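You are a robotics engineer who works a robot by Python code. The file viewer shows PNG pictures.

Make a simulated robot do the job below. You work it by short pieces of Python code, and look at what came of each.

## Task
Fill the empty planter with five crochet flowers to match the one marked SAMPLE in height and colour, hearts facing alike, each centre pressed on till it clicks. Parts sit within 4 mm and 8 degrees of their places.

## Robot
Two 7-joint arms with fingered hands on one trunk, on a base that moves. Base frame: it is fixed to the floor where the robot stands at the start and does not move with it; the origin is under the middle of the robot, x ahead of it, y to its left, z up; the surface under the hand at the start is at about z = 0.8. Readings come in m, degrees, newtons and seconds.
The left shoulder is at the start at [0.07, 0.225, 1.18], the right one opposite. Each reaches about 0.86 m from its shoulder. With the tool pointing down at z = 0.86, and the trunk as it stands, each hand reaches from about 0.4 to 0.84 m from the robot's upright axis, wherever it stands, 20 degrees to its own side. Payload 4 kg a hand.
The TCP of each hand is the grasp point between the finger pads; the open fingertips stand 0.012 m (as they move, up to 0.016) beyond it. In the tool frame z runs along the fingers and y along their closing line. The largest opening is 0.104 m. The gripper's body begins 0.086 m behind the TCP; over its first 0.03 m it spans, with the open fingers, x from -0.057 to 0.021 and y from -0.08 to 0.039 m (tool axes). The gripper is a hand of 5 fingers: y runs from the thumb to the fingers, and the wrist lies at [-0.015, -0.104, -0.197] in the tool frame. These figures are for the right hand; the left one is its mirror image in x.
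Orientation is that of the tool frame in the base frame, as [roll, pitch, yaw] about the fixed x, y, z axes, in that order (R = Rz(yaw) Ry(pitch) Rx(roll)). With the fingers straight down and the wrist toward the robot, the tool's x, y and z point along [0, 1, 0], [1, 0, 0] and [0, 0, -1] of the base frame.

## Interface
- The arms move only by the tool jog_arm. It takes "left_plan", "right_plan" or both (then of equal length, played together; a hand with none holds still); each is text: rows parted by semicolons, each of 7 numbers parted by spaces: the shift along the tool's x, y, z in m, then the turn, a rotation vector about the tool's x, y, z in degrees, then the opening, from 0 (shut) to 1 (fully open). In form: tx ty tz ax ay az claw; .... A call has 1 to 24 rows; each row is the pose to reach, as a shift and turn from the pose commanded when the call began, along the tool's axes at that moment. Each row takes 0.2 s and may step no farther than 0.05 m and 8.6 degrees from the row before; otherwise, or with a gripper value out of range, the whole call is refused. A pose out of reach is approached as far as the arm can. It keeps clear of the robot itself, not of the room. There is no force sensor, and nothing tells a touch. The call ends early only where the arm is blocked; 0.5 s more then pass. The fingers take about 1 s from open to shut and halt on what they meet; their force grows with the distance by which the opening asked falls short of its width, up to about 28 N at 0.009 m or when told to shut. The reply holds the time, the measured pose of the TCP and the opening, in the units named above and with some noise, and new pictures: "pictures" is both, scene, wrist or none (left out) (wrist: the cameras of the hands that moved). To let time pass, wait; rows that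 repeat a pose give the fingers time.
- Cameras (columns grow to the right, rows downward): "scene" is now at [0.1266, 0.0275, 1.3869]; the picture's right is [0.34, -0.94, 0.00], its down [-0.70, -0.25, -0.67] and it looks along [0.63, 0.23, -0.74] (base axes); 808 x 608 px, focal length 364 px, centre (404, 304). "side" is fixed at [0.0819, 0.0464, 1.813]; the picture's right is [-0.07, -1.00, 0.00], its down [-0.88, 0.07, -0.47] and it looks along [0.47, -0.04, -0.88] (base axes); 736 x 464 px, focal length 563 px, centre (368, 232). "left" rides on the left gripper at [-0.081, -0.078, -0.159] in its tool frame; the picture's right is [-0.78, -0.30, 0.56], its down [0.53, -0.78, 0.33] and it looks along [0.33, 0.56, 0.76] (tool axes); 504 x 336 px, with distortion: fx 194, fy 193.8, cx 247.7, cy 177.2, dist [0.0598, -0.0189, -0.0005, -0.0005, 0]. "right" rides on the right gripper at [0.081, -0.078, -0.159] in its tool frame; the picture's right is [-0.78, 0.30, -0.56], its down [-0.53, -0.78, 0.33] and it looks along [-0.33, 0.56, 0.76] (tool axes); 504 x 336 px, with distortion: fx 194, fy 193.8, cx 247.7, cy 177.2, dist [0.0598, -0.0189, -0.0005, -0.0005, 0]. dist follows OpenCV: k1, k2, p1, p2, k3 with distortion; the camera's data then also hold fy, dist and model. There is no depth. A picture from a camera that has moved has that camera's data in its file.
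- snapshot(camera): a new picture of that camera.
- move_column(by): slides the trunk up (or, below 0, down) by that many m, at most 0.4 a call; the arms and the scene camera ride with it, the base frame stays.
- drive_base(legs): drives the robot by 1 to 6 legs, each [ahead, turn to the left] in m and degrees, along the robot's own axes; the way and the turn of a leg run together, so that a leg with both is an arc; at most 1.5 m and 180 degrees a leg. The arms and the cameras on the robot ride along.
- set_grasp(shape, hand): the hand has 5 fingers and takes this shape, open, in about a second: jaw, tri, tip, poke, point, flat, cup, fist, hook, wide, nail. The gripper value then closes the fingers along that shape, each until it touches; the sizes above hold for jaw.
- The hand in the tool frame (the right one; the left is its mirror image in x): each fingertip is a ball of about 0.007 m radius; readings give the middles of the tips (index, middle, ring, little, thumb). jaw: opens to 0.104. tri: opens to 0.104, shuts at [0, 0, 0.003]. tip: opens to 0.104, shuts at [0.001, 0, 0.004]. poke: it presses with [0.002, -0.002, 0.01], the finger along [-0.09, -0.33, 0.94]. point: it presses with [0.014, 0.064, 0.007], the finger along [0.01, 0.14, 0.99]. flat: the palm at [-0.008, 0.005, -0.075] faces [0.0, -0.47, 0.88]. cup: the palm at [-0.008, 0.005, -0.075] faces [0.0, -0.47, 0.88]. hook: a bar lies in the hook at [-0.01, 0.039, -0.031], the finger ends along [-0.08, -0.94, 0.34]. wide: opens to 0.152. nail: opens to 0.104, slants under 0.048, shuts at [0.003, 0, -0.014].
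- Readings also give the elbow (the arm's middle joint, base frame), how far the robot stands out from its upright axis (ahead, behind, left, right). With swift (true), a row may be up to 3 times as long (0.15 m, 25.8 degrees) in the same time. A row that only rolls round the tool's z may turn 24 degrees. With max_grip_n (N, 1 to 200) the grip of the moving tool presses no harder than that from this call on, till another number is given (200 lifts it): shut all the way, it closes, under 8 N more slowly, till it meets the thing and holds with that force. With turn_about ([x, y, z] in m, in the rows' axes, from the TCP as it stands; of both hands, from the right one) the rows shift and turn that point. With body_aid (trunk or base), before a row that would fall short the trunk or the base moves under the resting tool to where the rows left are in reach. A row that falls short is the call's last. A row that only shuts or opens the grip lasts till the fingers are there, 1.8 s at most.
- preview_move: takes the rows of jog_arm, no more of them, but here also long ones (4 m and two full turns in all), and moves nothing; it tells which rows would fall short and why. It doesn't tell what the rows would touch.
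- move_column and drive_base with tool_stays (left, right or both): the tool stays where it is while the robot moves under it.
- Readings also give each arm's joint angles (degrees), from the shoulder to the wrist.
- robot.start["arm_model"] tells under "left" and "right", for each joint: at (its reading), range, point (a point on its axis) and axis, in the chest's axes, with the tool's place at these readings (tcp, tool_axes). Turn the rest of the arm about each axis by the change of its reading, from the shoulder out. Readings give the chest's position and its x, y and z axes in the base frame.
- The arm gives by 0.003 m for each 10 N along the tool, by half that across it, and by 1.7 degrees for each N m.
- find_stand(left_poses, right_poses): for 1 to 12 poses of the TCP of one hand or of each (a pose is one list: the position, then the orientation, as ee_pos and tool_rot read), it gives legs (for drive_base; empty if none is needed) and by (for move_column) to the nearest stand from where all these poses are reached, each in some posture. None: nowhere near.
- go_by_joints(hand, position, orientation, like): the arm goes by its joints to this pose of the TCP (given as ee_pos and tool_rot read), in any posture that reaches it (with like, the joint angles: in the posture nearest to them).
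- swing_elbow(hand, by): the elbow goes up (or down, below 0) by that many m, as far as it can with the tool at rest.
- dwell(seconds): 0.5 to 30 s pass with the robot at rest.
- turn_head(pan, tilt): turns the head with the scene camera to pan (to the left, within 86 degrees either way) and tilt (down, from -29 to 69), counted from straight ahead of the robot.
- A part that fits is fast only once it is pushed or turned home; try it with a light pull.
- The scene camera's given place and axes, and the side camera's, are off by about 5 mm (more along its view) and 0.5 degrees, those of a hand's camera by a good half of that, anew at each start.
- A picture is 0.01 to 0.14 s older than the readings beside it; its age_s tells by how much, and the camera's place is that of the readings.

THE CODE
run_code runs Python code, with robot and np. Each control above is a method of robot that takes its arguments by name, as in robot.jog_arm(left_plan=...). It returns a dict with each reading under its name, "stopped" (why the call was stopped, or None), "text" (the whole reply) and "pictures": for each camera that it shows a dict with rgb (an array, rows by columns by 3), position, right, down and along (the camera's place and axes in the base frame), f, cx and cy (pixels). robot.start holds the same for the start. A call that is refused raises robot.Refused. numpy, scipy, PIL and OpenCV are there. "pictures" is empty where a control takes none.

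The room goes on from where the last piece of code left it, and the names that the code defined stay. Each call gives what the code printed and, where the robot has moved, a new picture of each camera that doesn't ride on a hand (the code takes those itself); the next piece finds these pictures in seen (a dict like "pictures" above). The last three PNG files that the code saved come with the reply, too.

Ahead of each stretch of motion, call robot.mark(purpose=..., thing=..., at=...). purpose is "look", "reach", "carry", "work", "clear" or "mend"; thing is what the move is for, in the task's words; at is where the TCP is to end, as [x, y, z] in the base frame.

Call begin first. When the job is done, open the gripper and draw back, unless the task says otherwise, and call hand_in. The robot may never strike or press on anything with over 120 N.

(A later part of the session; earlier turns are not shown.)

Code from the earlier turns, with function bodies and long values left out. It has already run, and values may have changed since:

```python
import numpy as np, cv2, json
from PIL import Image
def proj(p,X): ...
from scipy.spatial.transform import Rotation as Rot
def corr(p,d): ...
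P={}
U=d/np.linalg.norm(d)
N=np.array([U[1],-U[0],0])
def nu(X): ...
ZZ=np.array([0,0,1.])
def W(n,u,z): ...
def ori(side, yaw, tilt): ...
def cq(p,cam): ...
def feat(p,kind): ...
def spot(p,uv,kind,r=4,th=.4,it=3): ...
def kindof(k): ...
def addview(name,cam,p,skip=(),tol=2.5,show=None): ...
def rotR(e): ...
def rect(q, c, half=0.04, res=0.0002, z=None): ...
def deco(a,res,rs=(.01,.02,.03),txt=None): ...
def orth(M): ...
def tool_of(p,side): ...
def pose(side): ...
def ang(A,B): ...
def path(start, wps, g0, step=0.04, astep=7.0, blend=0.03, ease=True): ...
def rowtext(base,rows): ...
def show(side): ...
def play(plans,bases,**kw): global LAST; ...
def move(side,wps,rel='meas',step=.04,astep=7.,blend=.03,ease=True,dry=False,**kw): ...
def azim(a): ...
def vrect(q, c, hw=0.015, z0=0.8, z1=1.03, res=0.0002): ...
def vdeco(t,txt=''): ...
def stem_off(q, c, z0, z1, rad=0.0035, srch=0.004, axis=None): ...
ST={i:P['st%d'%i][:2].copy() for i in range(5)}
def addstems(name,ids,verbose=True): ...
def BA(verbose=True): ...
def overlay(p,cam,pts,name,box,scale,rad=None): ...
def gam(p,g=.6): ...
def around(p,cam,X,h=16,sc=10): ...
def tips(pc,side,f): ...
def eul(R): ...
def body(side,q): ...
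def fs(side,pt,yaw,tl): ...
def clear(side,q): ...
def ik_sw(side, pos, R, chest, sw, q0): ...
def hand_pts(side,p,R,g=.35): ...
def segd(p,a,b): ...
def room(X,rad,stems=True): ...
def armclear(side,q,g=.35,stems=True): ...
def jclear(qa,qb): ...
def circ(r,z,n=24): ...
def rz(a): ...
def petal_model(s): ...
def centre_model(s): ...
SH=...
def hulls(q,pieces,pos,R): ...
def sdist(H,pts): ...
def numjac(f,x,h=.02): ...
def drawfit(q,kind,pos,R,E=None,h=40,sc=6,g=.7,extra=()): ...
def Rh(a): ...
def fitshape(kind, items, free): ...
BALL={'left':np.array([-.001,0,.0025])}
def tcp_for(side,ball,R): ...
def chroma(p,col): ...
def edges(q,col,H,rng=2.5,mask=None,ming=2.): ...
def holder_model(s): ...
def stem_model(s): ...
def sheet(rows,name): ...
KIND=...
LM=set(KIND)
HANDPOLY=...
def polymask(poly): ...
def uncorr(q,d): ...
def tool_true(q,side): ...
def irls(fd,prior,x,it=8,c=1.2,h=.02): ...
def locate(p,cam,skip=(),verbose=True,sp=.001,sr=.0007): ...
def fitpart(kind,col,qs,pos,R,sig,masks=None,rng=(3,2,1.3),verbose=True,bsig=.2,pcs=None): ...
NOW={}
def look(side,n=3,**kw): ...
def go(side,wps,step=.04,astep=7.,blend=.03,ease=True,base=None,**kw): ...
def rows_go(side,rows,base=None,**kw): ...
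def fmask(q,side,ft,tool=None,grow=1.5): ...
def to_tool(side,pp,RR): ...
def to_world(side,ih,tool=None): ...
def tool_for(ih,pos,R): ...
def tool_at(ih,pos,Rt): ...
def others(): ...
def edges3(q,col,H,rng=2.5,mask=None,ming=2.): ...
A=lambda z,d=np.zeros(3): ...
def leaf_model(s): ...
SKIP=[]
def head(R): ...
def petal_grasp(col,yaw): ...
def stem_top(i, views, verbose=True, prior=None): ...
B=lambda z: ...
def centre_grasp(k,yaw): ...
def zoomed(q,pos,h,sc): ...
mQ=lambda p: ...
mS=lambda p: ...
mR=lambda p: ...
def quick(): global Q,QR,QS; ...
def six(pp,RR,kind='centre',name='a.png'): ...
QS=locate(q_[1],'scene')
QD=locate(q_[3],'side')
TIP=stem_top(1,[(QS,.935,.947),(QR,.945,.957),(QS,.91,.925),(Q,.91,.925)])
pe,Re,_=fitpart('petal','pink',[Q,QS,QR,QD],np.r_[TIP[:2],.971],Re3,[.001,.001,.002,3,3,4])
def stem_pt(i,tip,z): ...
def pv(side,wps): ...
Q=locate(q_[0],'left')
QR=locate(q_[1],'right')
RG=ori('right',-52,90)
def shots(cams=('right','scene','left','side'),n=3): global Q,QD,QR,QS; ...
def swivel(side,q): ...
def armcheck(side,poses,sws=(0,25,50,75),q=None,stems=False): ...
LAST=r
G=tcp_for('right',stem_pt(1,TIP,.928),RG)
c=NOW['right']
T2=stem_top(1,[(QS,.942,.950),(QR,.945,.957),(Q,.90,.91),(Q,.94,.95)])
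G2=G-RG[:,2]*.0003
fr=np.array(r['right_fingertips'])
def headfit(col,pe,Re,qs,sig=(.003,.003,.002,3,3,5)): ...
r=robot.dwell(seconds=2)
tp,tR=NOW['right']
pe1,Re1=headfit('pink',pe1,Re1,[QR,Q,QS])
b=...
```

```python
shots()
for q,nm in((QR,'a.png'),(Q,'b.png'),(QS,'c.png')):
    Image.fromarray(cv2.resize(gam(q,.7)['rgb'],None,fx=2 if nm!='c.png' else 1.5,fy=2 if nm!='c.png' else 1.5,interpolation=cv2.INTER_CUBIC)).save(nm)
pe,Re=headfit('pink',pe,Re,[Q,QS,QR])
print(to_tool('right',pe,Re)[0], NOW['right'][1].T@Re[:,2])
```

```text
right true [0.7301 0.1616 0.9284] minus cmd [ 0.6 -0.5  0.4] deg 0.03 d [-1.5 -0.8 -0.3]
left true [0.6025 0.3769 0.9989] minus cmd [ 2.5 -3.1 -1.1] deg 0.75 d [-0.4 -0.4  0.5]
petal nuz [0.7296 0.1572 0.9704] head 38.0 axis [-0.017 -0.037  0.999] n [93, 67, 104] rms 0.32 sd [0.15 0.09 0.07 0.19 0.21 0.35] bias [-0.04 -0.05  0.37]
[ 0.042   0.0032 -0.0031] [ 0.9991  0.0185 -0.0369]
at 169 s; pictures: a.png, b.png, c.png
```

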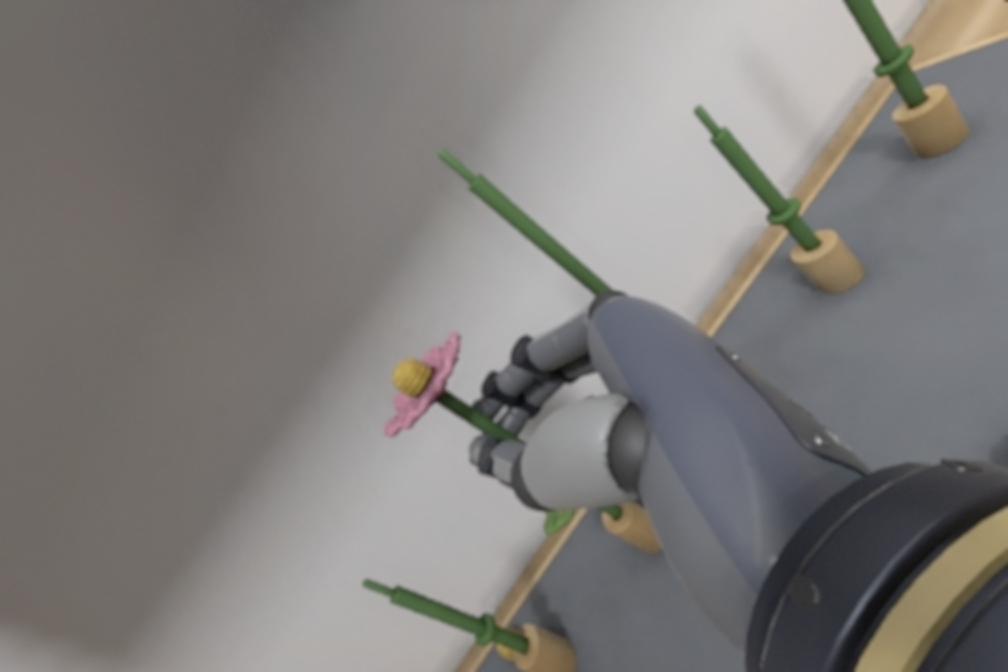

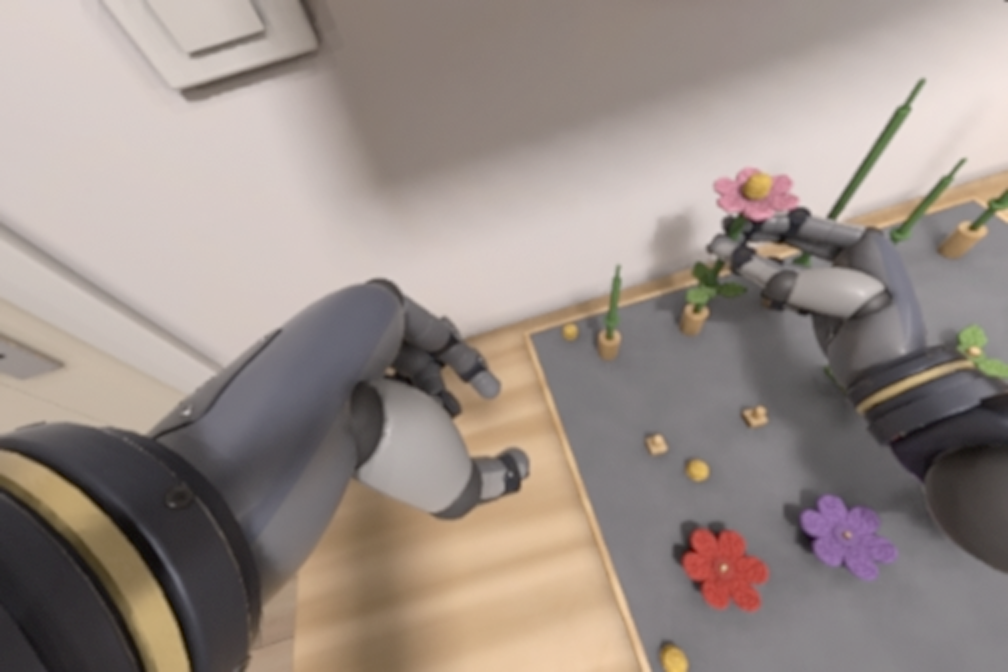

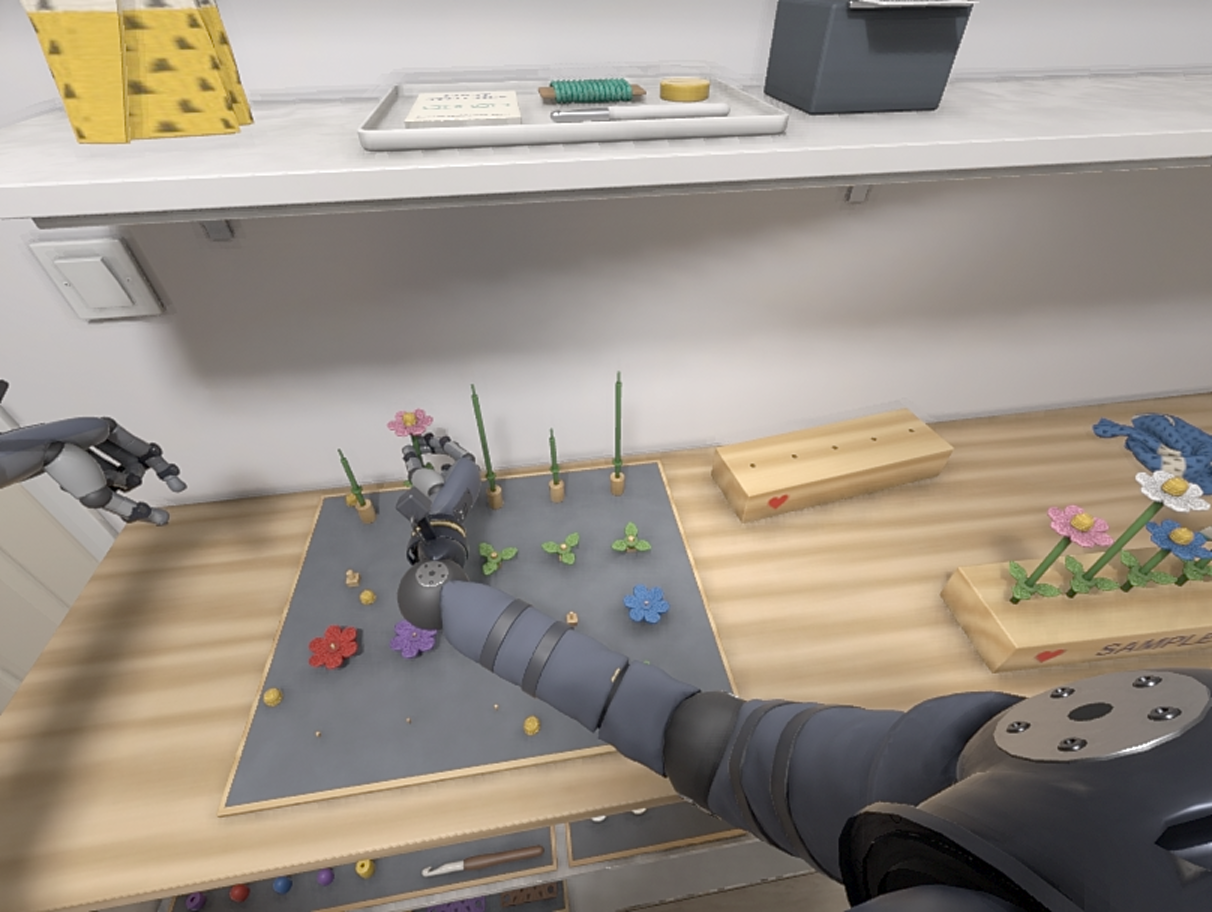

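```python
axp=np.r_[ST[1],NOW['right'][0][2]]
BALL['right']=np.array([0,.0007,.0022])
p1=axp-RG@np.array([0,.0024,-.0017]); G=axp-RG@BALL['right']
robot.mark(purpose='mend',thing='stem of the pink flower',at=G.tolist())
r=rows_go('right',[(p1,RG,0),(p1,RG,0),(p1,RG,.15),(G,RG,.15)])
shots()
pe,Re=headfit('pink',pe+U*.005,Re,[Q,QS,QR])
foot=np.r_[ST[1],.812]; k=(axp[2]-.812)/(pe[2]-.812); sp_=foot+(pe-foot)*k
print('stem in tool',to_tool('right',sp_,Re)[0], r['right_fingertips'])
sheet([[drawfit(QR,None,sp_,Re,h=50,sc=6),drawfit(Q,None,sp_,Re,h=50,sc=6)]],'a.png')
```

```text
right nuz [0.7271 0.1631 0.9272] yaw -52.0  err vs cmd mm [-0.5  0.7 -1.3] deg 0.13 gap 0.015 q [26.6, -1.1, -34.5, 73.8, -71.0, -52.6, 171.8] elbow [ 0.317  -0.1201  0.8972] t 170.7 rows 4
right true [0.7279 0.162  0.9276] minus cmd [ 0.3 -0.4 -0.8] deg 0.06 d [-0.2 -1.2  0.5]
left true [0.6024 0.3764 0.9986] minus cmd [ 2.4 -3.6 -1.4] deg 0.75 d [-0.2 -0.2  0.9]
petal nuz [0.7264 0.1595 0.9705] head 39.4 axis [-0.032 -0.025  0.999] n [107, 71, 100] rms 0.36 sd [0.14 0.09 0.07 0.19 0.22 0.31] bias [-0.07 -0.05  0.41]
stem in tool [ 0.0008  0.0008 -0.0014] [[0.0082, 0.0141, 0.003], [-0.0083, 0.0154, 0.0041], [-0.025, -0.0074, -0.0557], [-0.0365, -0.0084, -0.0618], [0.0001, -0.0159, 0.003]]
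at 171 s; pictures: scene, side, a.png
```

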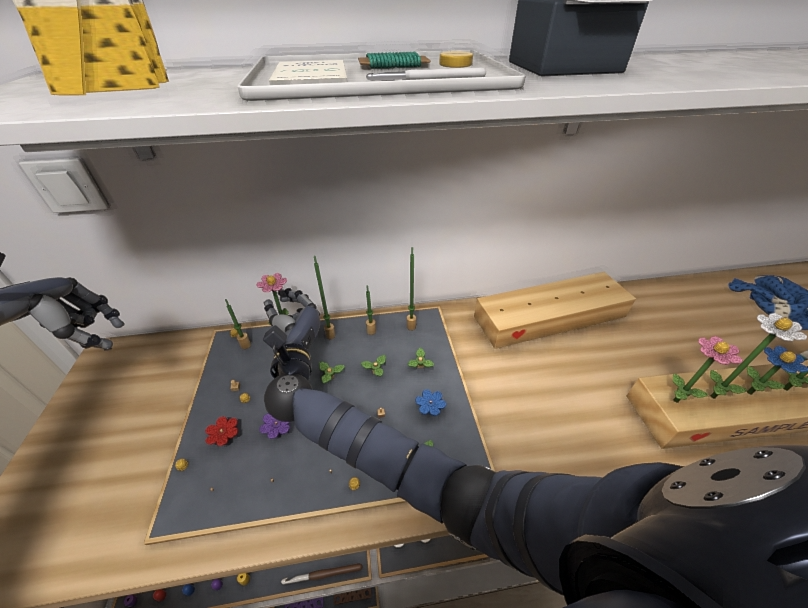

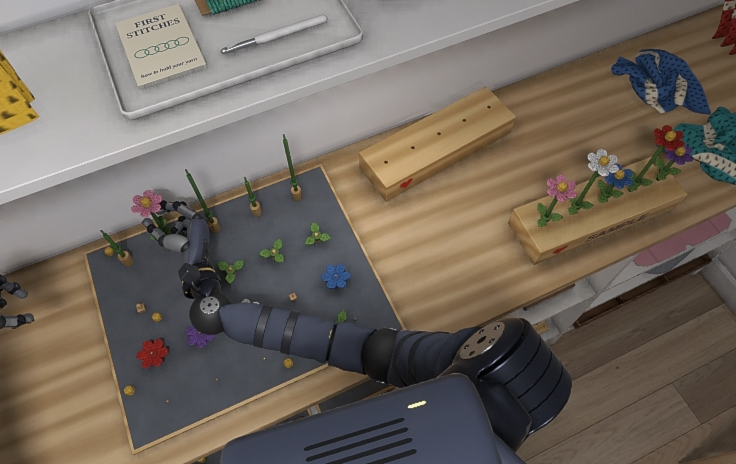

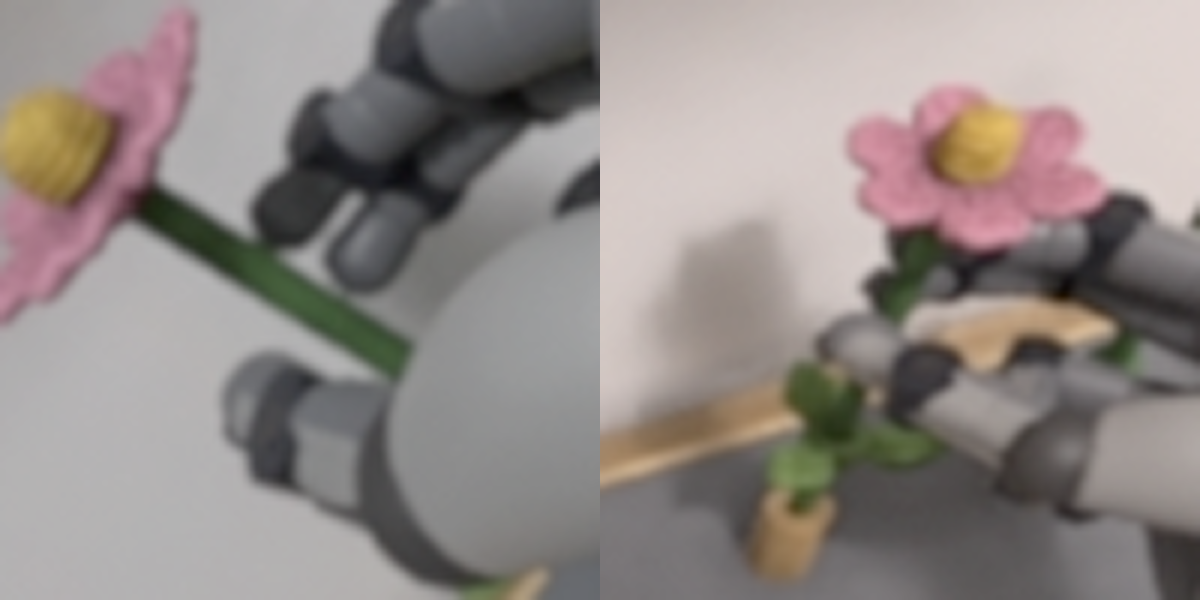

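```python
G=sp_-RG@BALL['right']; G[2]=.928
robot.mark(purpose='reach',thing='stem of the pink flower',at=G.tolist())
r=rows_go('right',[(G,RG,.15),(G,RG,0)],max_grip_n=3)
shots()
pe,Re=headfit('pink',pe,Re,[Q,QS,QR])
k=(NOW['right'][0][2]-.812)/(pe[2]-.812); sp_=foot+(pe-foot)*k
print('stem in tool',to_tool('right',sp_,Re)[0], r['right_fingertips'])
sheet([[drawfit(QR,None,sp_,Re,h=50,sc=6),drawfit(Q,None,sp_,Re,h=50,sc=6)]],'a.png')
```

```text
right nuz [0.7239 0.1603 0.9283] yaw -52.1  err vs cmd mm [-1.2  0.5  0.3] deg 0.07 gap 0.0006 q [26.0, -0.8, -34.4, 75.0, -70.7, -52.7, 171.1] elbow [ 0.3126 -0.1241  0.8914] t 172.5 rows 2
right true [0.7253 0.1596 0.9292] minus cmd [ 0.1 -0.1  1.2] deg 0.09 d [-0.8 -1.2  1. ]
left true [0.6025 0.3767 0.9987] minus cmd [ 2.5 -3.3 -1.3] deg 0.75 d [-0.5 -0.3  0.8]
petal nuz [0.728  0.16   0.9706] head 46.6 axis [-0.029 -0.024  0.999] n [106, 70, 104] rms 0.32 sd [0.14 0.09 0.07 0.19 0.23 0.33] bias [-0.07 -0.02  0.31]
stem in tool [0.     0.001  0.0032] [[0.0095, 0.009, 0.0044], [-0.009, 0.0096, 0.0046], [-0.0257, -0.0068, -0.0593], [-0.0362, -0.0078, -0.0661], [0.0003, -0.0102, 0.0039]]
at 173 s; pictures: scene, side, a.png
```

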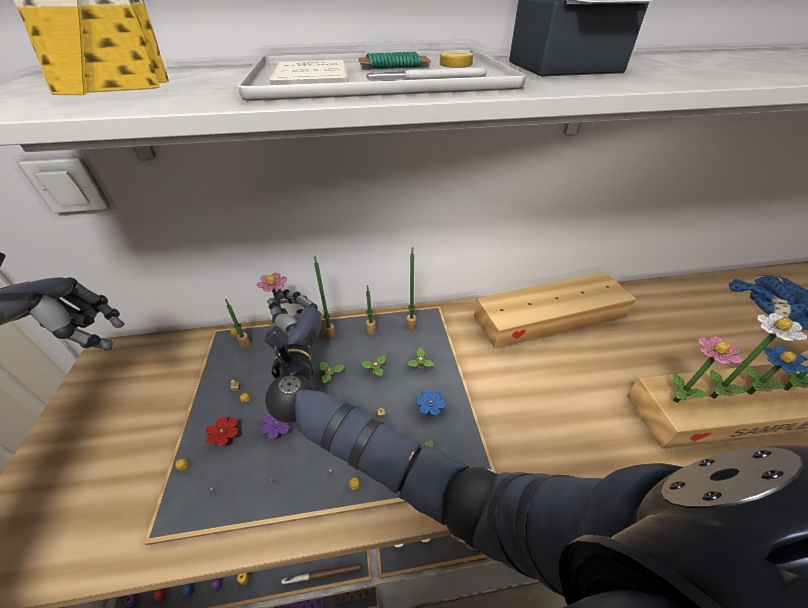

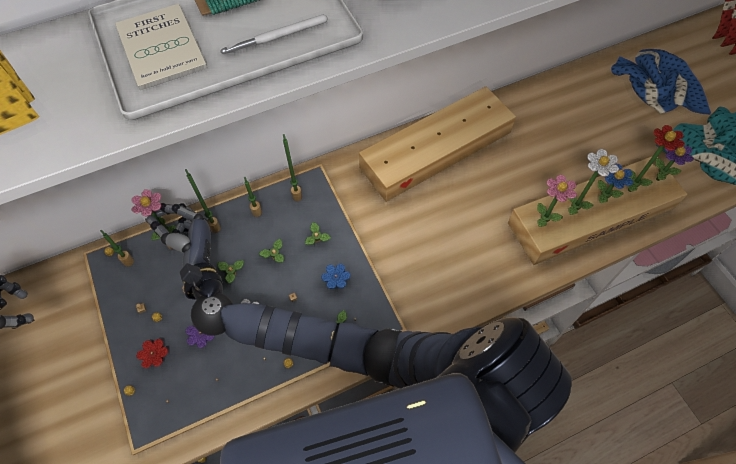

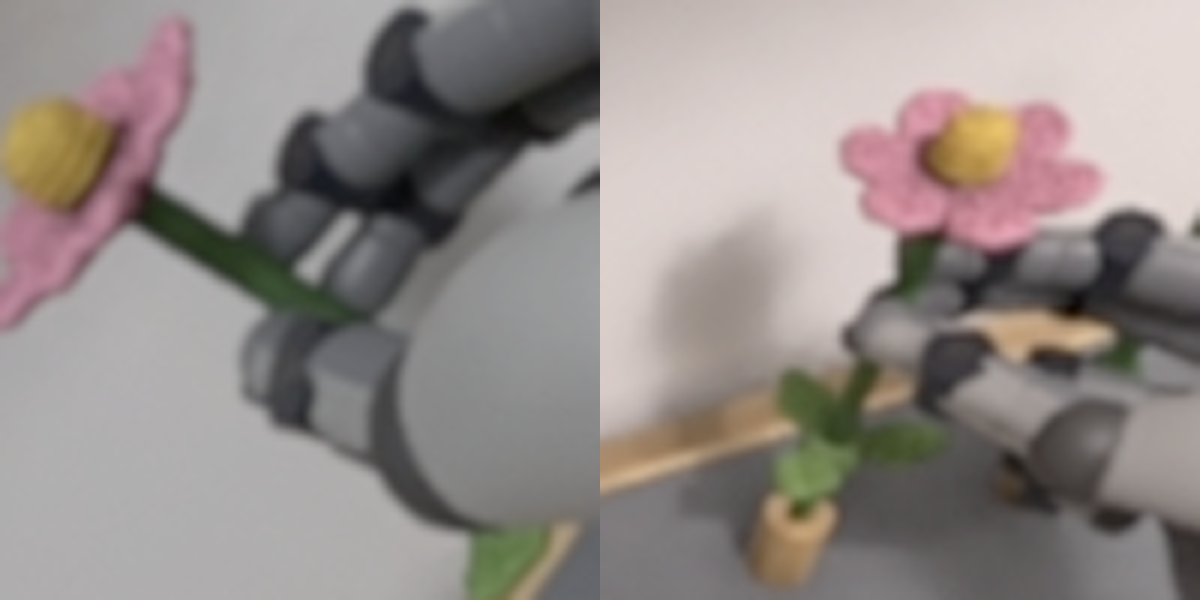

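```python
ax=(pe-foot)/np.linalg.norm(pe-foot)
p0=NOW['right'][0]; T1=p0+ax*.032; T2=T1+ZZ*.025-N*.004
robot.mark(purpose='carry',thing='pink flower',at=(P['h0']+ZZ*.088).tolist())
r=rows_go('right',[(p0+ax*.006,RG,0),(p0+ax*.018,RG,0),(T1,RG,0),(T1+ZZ*.016-N*.001,RG,0),(T2,RG,0)])
shots()
pe,Re=headfit('pink',pe+(T2-p0),Re,[Q,QS,QR])
print('petal in tool',to_tool('right',pe,Re)[0], r['right_fingertips'])
fo=pe-ax*.1615
sheet([[drawfit(QR,None,fo,Re,h=50,sc=6,extra=[fo+circ(.0035,0)]),drawfit(Q,None,fo,Re,h=30,sc=10,extra=[fo+circ(.0035,0)])],[drawfit(QS,None,fo,Re,h=30,sc=10,extra=[fo+circ(.0035,0)]),drawfit(QD,None,fo,Re,h=30,sc=10,extra=[fo+circ(.0035,0)])]],'a.png')
```

```text
right nuz [0.7192 0.1585 0.9854] yaw -51.8  err vs cmd mm [-1.7 -0.5 -0.8] deg 0.37 gap 0.0003 q [26.4, -1.6, -32.1, 84.3, -63.9, -54.2, 158.6] elbow [ 0.3168 -0.1221  0.8987] t 173.9 rows 5
right true [0.72   0.1591 0.986 ] minus cmd [-1.   0.1 -0.2] deg 0.34 d [-1.   0.1  0.5]
left true [0.6024 0.3767 0.9988] minus cmd [ 2.4 -3.3 -1.2] deg 0.77 d [-0.5 -0.2  0.7]
petal nuz [0.7217 0.1594 1.0279] head 45.3 axis [-0.028 -0.038  0.999] n [115, 69, 103] rms 0.67 sd [0.15 0.09 0.07 0.19 0.21 0.36] bias [ 0.09 -0.03 -0.02]
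petal in tool [0.0419 0.0007 0.0016] [[0.0095, 0.009, 0.0044], [-0.009, 0.0096, 0.0046], [-0.0249, -0.0061, -0.0596], [-0.0359, -0.0064, -0.0672], [0.0003, -0.0102, 0.0039]]
at 174 s; pictures: scene, side, a.png
```

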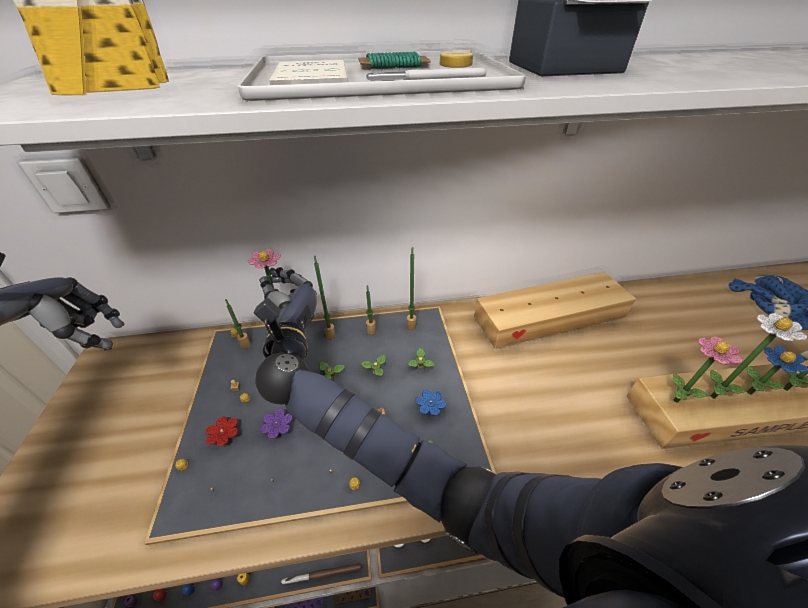

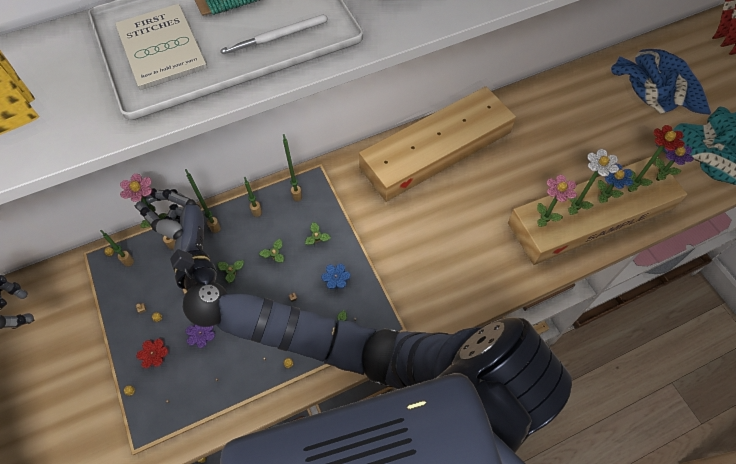

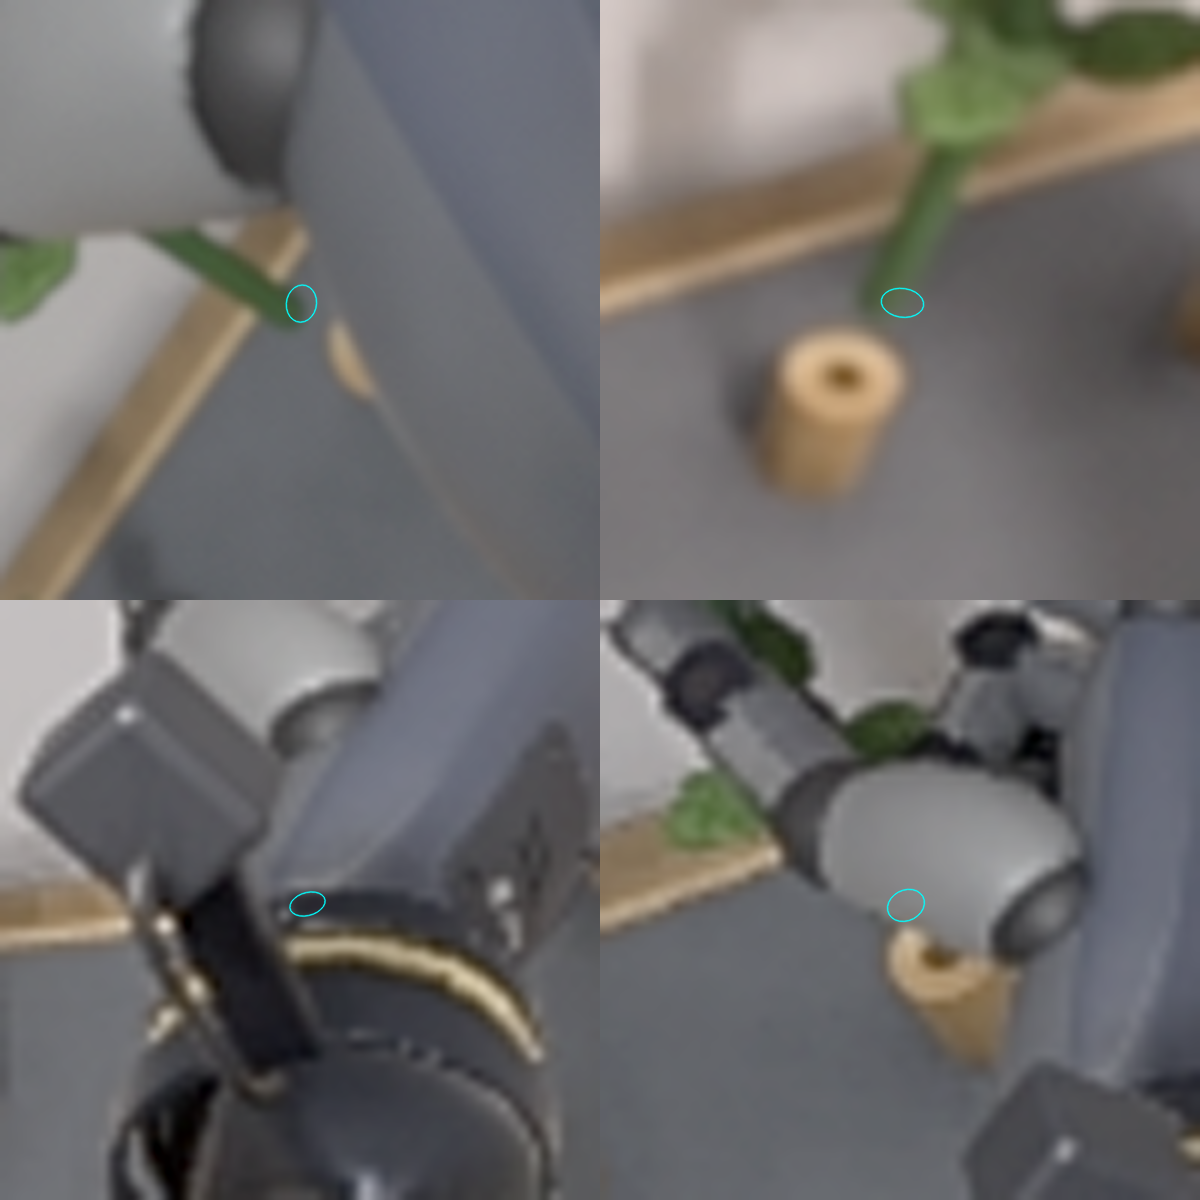

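```python
def axR(ax,h=0):
    r=np.cross(ZZ,ax); s=np.linalg.norm(r); return Rot.from_rotvec(r/max(s,1e-9)*np.arcsin(s)).as_matrix()@Rh(h)
def footfit(pe,ax,L,qs,sig=(.0003,.0003,.0006,3,3,.01),up=.04,rng=(5,2.5,1.5,1.3),masks=None):
    pcs=[np.r_[circ(.00365,-L+up),circ(.00365,-L+.001),circ(.0028,-L)]]
    def mk(q,m0):
        a=proj(q,pe-ax*(L-up+.006)); b=proj(q,pe-ax*L); d=(b-a)/np.linalg.norm(b-a)
        return lambda pts:((pts-a)@d<0)|(m0(pts) if m0 else False)
    p2,R2,E=fitpart(None,'green',qs,pe,axR(ax),list(sig),masks=[mk(q,masks[i] if masks else None) for i,q in enumerate(qs)],rng=rng,pcs=pcs,verbose=False)
    fo=p2-R2[:,2]*L; print('foot',nu(fo),'axis',nu(R2[:,2]).round(4),'top shift',(nu(p2-pe)*1000).round(2),'n',[len(e) for e in E]); return fo,R2[:,2],E
fo,ax2,E=footfit(pe,ax,.1615,[Q,QR],masks=[None,polymask(HANDPOLY['right']) if False else None])
cc=[fo+circ(.00365,0)@axR(ax2).T,np.array([fo,pe])]
lf,Rl,El=fitpart('leaf','green',[Q,QR],fo+ax2*.066,axR(ax2,8),[.0006,.0006,.002,3,3,20],rng=(5,3,2,1.3))
sheet([[drawfit(QR,None,fo,Re,E=E[1],h=25,sc=12,extra=cc),drawfit(Q,None,fo,Re,E=E[0],h=25,sc=12,extra=cc)],[drawfit(QR,'leaf',lf,Rl,h=50,sc=6),drawfit(Q,'leaf',lf,Rl,h=30,sc=10)]],'a.png')
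print(to_tool('right',fo,axR(ax2)))
```

```text
foot [0.7258 0.1659 0.8651] axis [-0.025  -0.0402  0.9989] top shift [ 0.06  0.01 -1.42] n [27, 52]
leaf nuz [0.7241 0.163  0.9321] head 2.3 axis [-0.028 -0.043  0.999] n [84, 37] rms 0.23 sd [0.27 0.15 0.24 0.68 0.53 0.56] bias [0.03 0.24]
(array([-0.1208, -0.0012,  0.0086]), array([[ 0.026 ,  0.0358,  0.999 ],
       [ 0.6187, -0.7856,  0.012 ],
       [ 0.7852,  0.6177, -0.0426]]))
at 174 s; pictures: a.png
```

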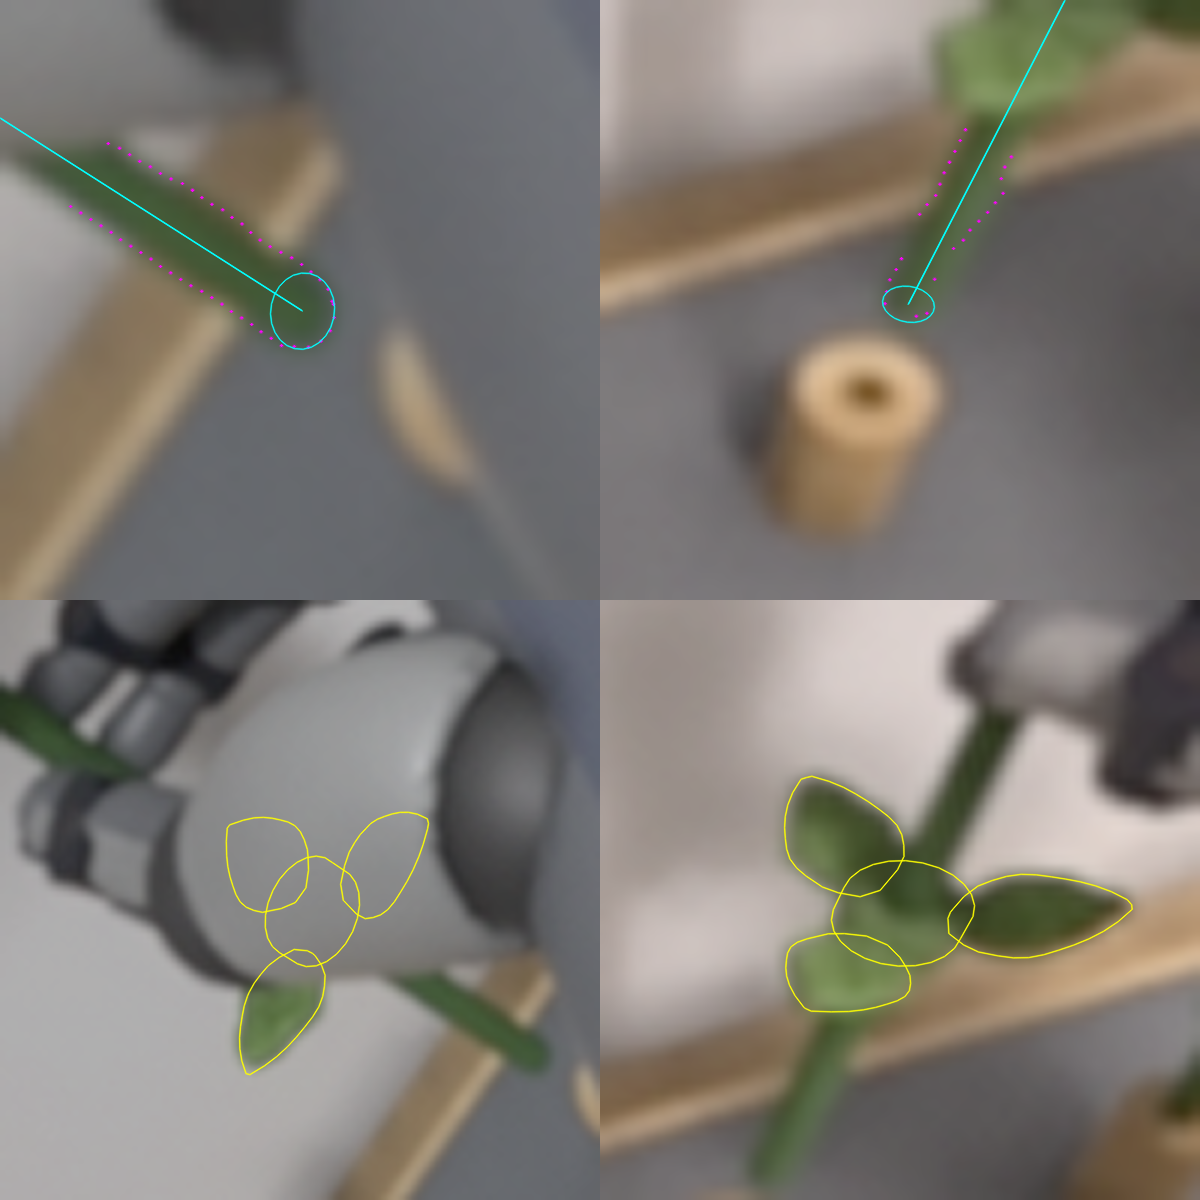

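```python
IHF=to_tool('right',fo,axR(ax2)); IHP=to_tool('right',pe,Re)
def upright(ih,yaw):
    R=ori('right',yaw,90); a=R@ih[1][:,2]; r_=np.cross(a,ZZ); s=np.linalg.norm(r_); return Rot.from_rotvec(r_/max(s,1e-9)*np.arcsin(s)).as_matrix()@R
RP=upright(IHF,-53); HV=P['h0']+ZZ*.010-RP@IHF[0]; print(nu(HV))
wps=[(W(.645,.135,.99),RG,0),(W(.63,-.05,.993),RP,0),(W(.65,-.23,.995),RP,0),(HV,RP,0)]
print(pv('right',wps+[(HV-ZZ*.042,RP,0)]))
armcheck('right',[(w[0],w[1]) for w in wps]+[(HV-ZZ*.042,RP)],sws=(0,20,40))
print(swivel('right',np.array(LAST['right_joint angles'])))
```

```text
[ 0.6973 -0.3013  0.9904]
every row is in reach
[0.645 0.135 0.99 ] sw0 q2 -6 q7 149 bench 0.052 sample 0.359 | sw20 q2 6 q7 157 bench 0.033 sample 0.288 | sw40 q2 16 q7 166 bench 0.043 sample 0.238
[ 0.63  -0.05   0.993] sw0 q2 1 q7 124 bench 0.076 sample 0.320 | sw20 q2 18 q7 143 bench 0.069 sample 0.250 | sw40 q2 34 q7 157 bench 0.072 sample 0.163
[ 0.65  -0.23   0.995] sw0 q2 -4 q7 63 bench 0.070 sample 0.166 | sw20 q2 11 q7 96 bench 0.082 sample 0.166 | sw40 q2 27 q7 135 bench 0.097 sample 0.155
[ 0.6973 -0.3013  0.9904] sw0 q2 4 q7 49 bench 0.047 sample 0.099 | sw20 q2 16 q7 74 bench 0.066 sample 0.099 | sw40 q2 30 q7 115 bench 0.084 sample 0.089
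[ 0.6973 -0.3013  0.9484] sw0 q2 2 q7 219 bench 0.029 sample 0.099 | sw20 q2 14 q7 64 bench 0.043 sample 0.099 | sw40 q2 28 q7 119 bench 0.051 sample 0.091
13.746744346473028
at 174 s; pictures: scene, side
```

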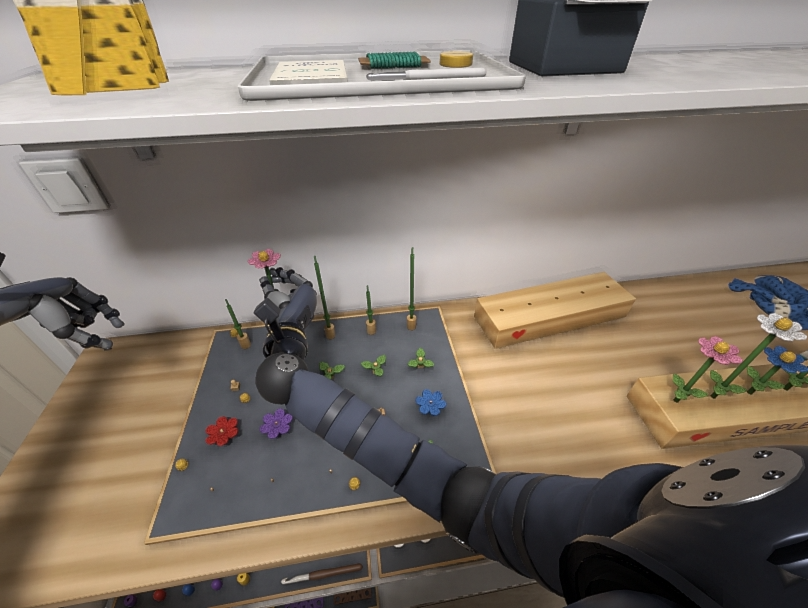

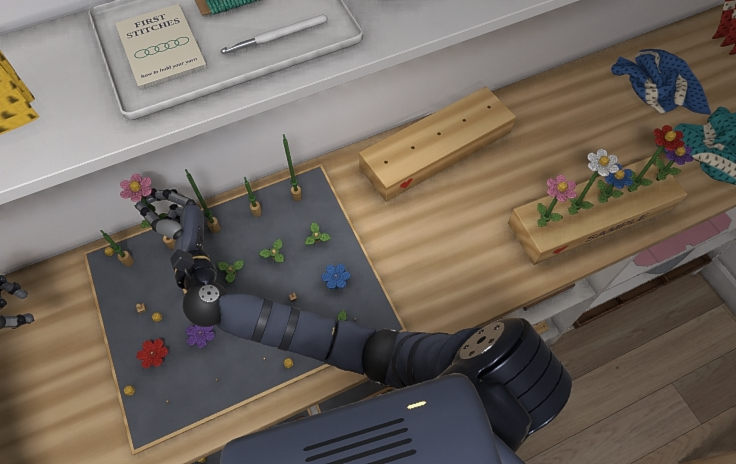

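```python
robot.mark(purpose='carry',thing='pink flower',at=(HV-ZZ*.042).tolist())
r=go('right',wps,step=.035,blend=.06)
shots()
fo,Rf=to_world('right',IHF); pp,RR=to_world('right',IHP)
cc=[fo+circ(.00365,0)]+[P['h%d'%i]+circ(.004,0) for i in range(5)]
Image.fromarray(cv2.resize(gam(QR,.7)['rgb'],None,fx=2,fy=2,interpolation=cv2.INTER_CUBIC)).save('b.png')
sheet([[drawfit(QR,None,fo,Re,h=25,sc=12,extra=cc),drawfit(Q,None,fo,Re,h=15,sc=20,extra=cc)],[drawfit(QS,None,fo,Re,h=20,sc=15,extra=cc),drawfit(QD,None,fo,Re,h=20,sc=15,extra=cc)]],'a.png')
print(nu(fo),r['right_fingertips'])
```

```text
right nuz [ 0.6965 -0.3025  0.9879] yaw -53.2  err vs cmd mm [-0.8 -1.2 -2.5] deg 0.27 gap 0.0003 q [-20.1, 40.0, 20.9, 111.4, -16.4, -21.5, 147.4] elbow [ 0.1834 -0.4207  0.9425] t 178.0 rows 17
no landmarks
right true [ 0.6965 -0.3025  0.9879] minus cmd [-0.8 -1.2 -2.5] deg 0.27 d [0. 0. 0.]
left true [0.6025 0.3766 0.9986] minus cmd [ 2.5 -3.4 -1.4] deg 0.75 d [-0.4 -0.2  0.8]
[ 0.6994 -0.3004  0.8668] [[0.0095, 0.009, 0.0044], [-0.009, 0.0096, 0.0046], [-0.0249, -0.0061, -0.0596], [-0.0359, -0.0064, -0.0672], [-0.0001, -0.0102, 0.0049]]
at 178 s; pictures: scene, side, b.png, a.png
```

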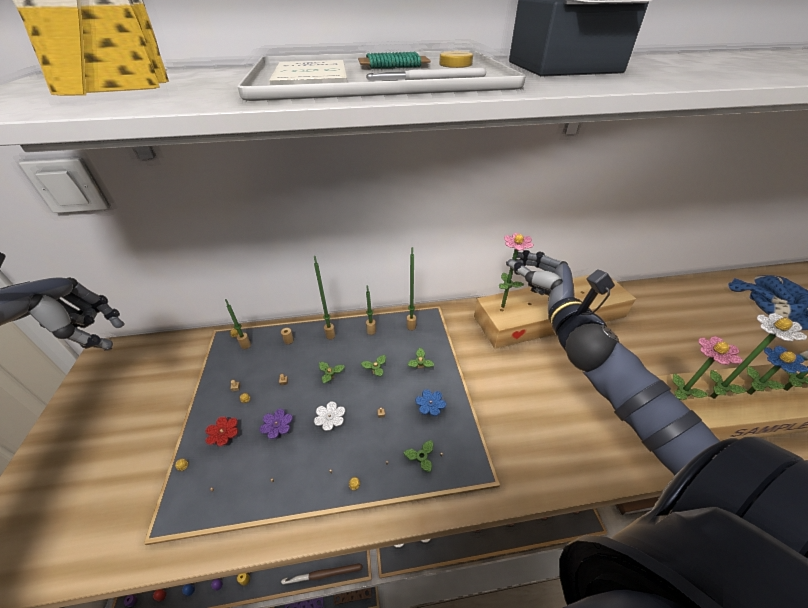

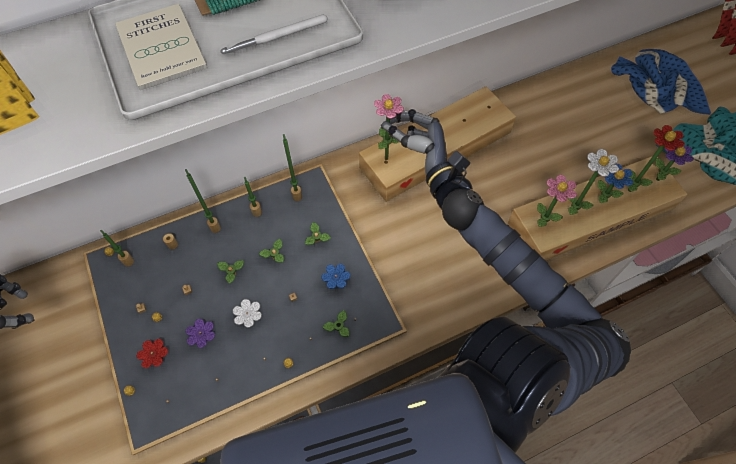

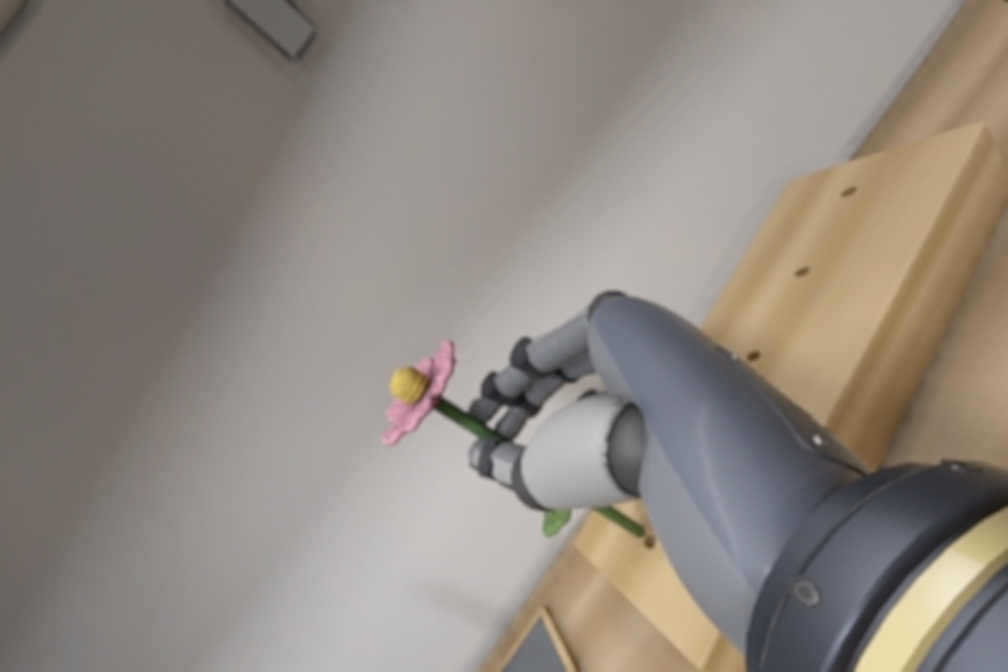

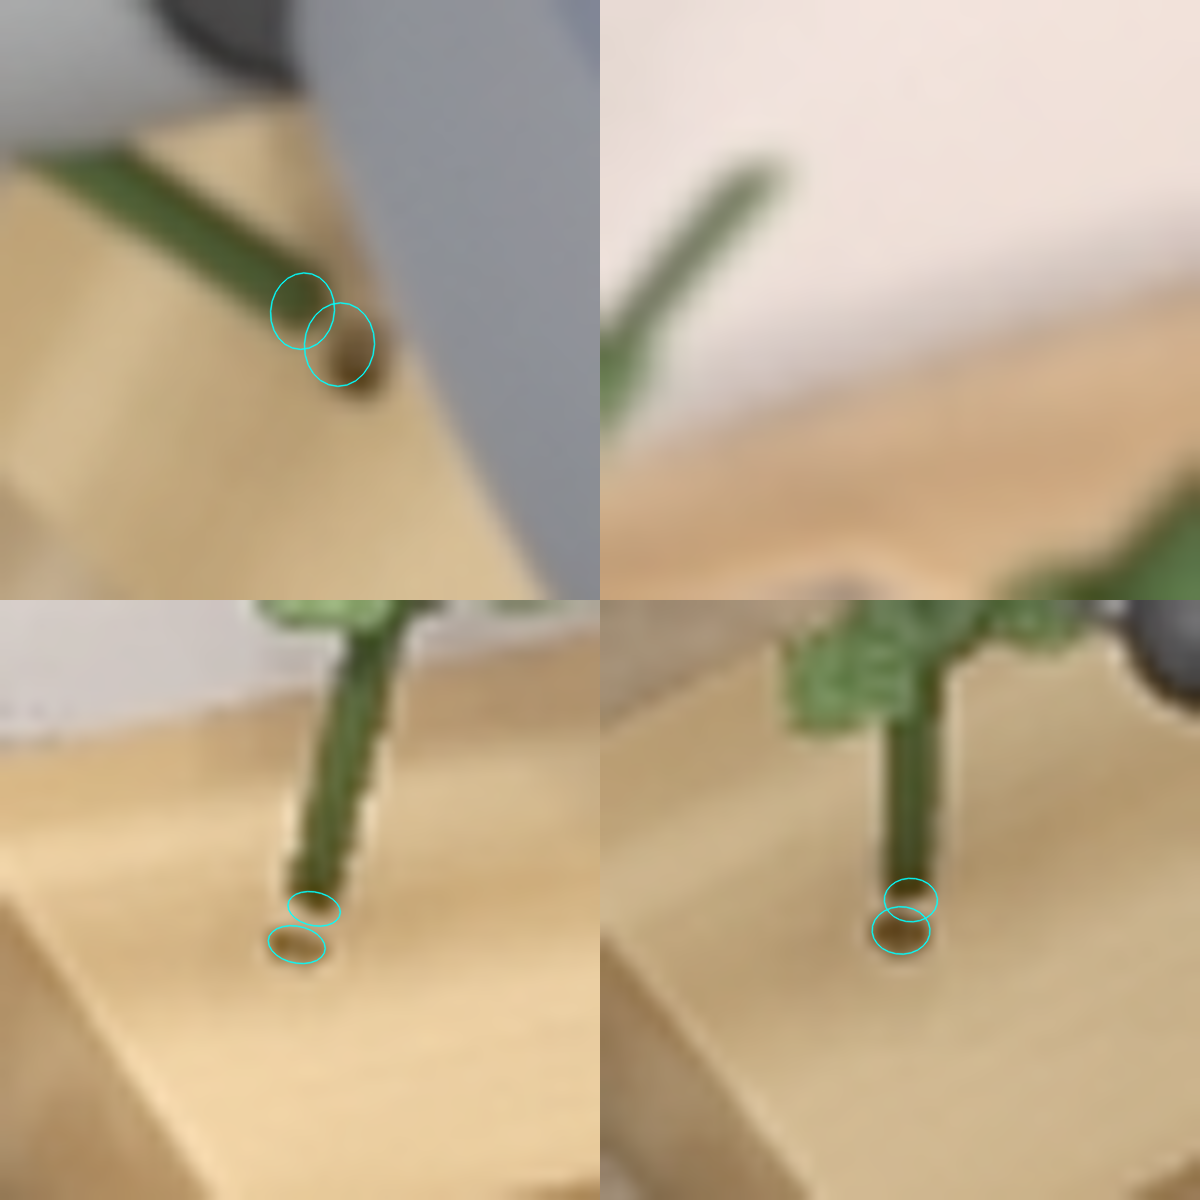

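```python
for q in(QR,QS,QD):
    for i in range(5):
        X=P['h%d'%i]; u0=proj(q,X); rr=int(np.ceil(.004*q['f']/((X-q['position'])@q['along'])+1.6))
        uv,m=spot(q,u0,'dark',r=rr)
        print(q['cam'],i,u0.round(1),None if uv is None else (uv-u0).round(2),round(m,1),rr)
```

```text
right 0 [322.8 269.2] [-1.26 -1.59] 62.8 5
right 1 [349.3 221.1] [ 9.98 -5.24] 11.8 5
right 2 [374.7 176.6] [1.58 1.07] 68.0 5
right 3 [399.3 134.6] [1.46 0.9 ] 67.2 5
right 4 [422.4  94.6] [1.78 0.86] 60.3 5
scene 0 [501.3 309.5] [ 1.32 -4.37] 111.0 4
scene 1 [529.3 303.4] [-0.13  0.15] 90.0 4
scene 2 [556.2 297.5] [2.21 5.56] 71.8 4
scene 3 [582.3 291.9] [-0.16  0.23] 68.8 4
scene 4 [607.3 286.2] [-3.    4.79] 30.7 4
side 0 [385.6 161.5] [ 0.31 -3.36] 90.8 4
side 1 [412.5 147.2] [-1.31  1.69] 65.3 4
side 2 [438.7 133.3] [ 3.07 -0.68] 44.0 4
side 3 [464.  119.8] [-0.17  0.03] 77.8 4
side 4 [488.7 106.5] [-0.03  0.07] 79.5 4
at 178 s; pictures: none, as the robot has not moved
```

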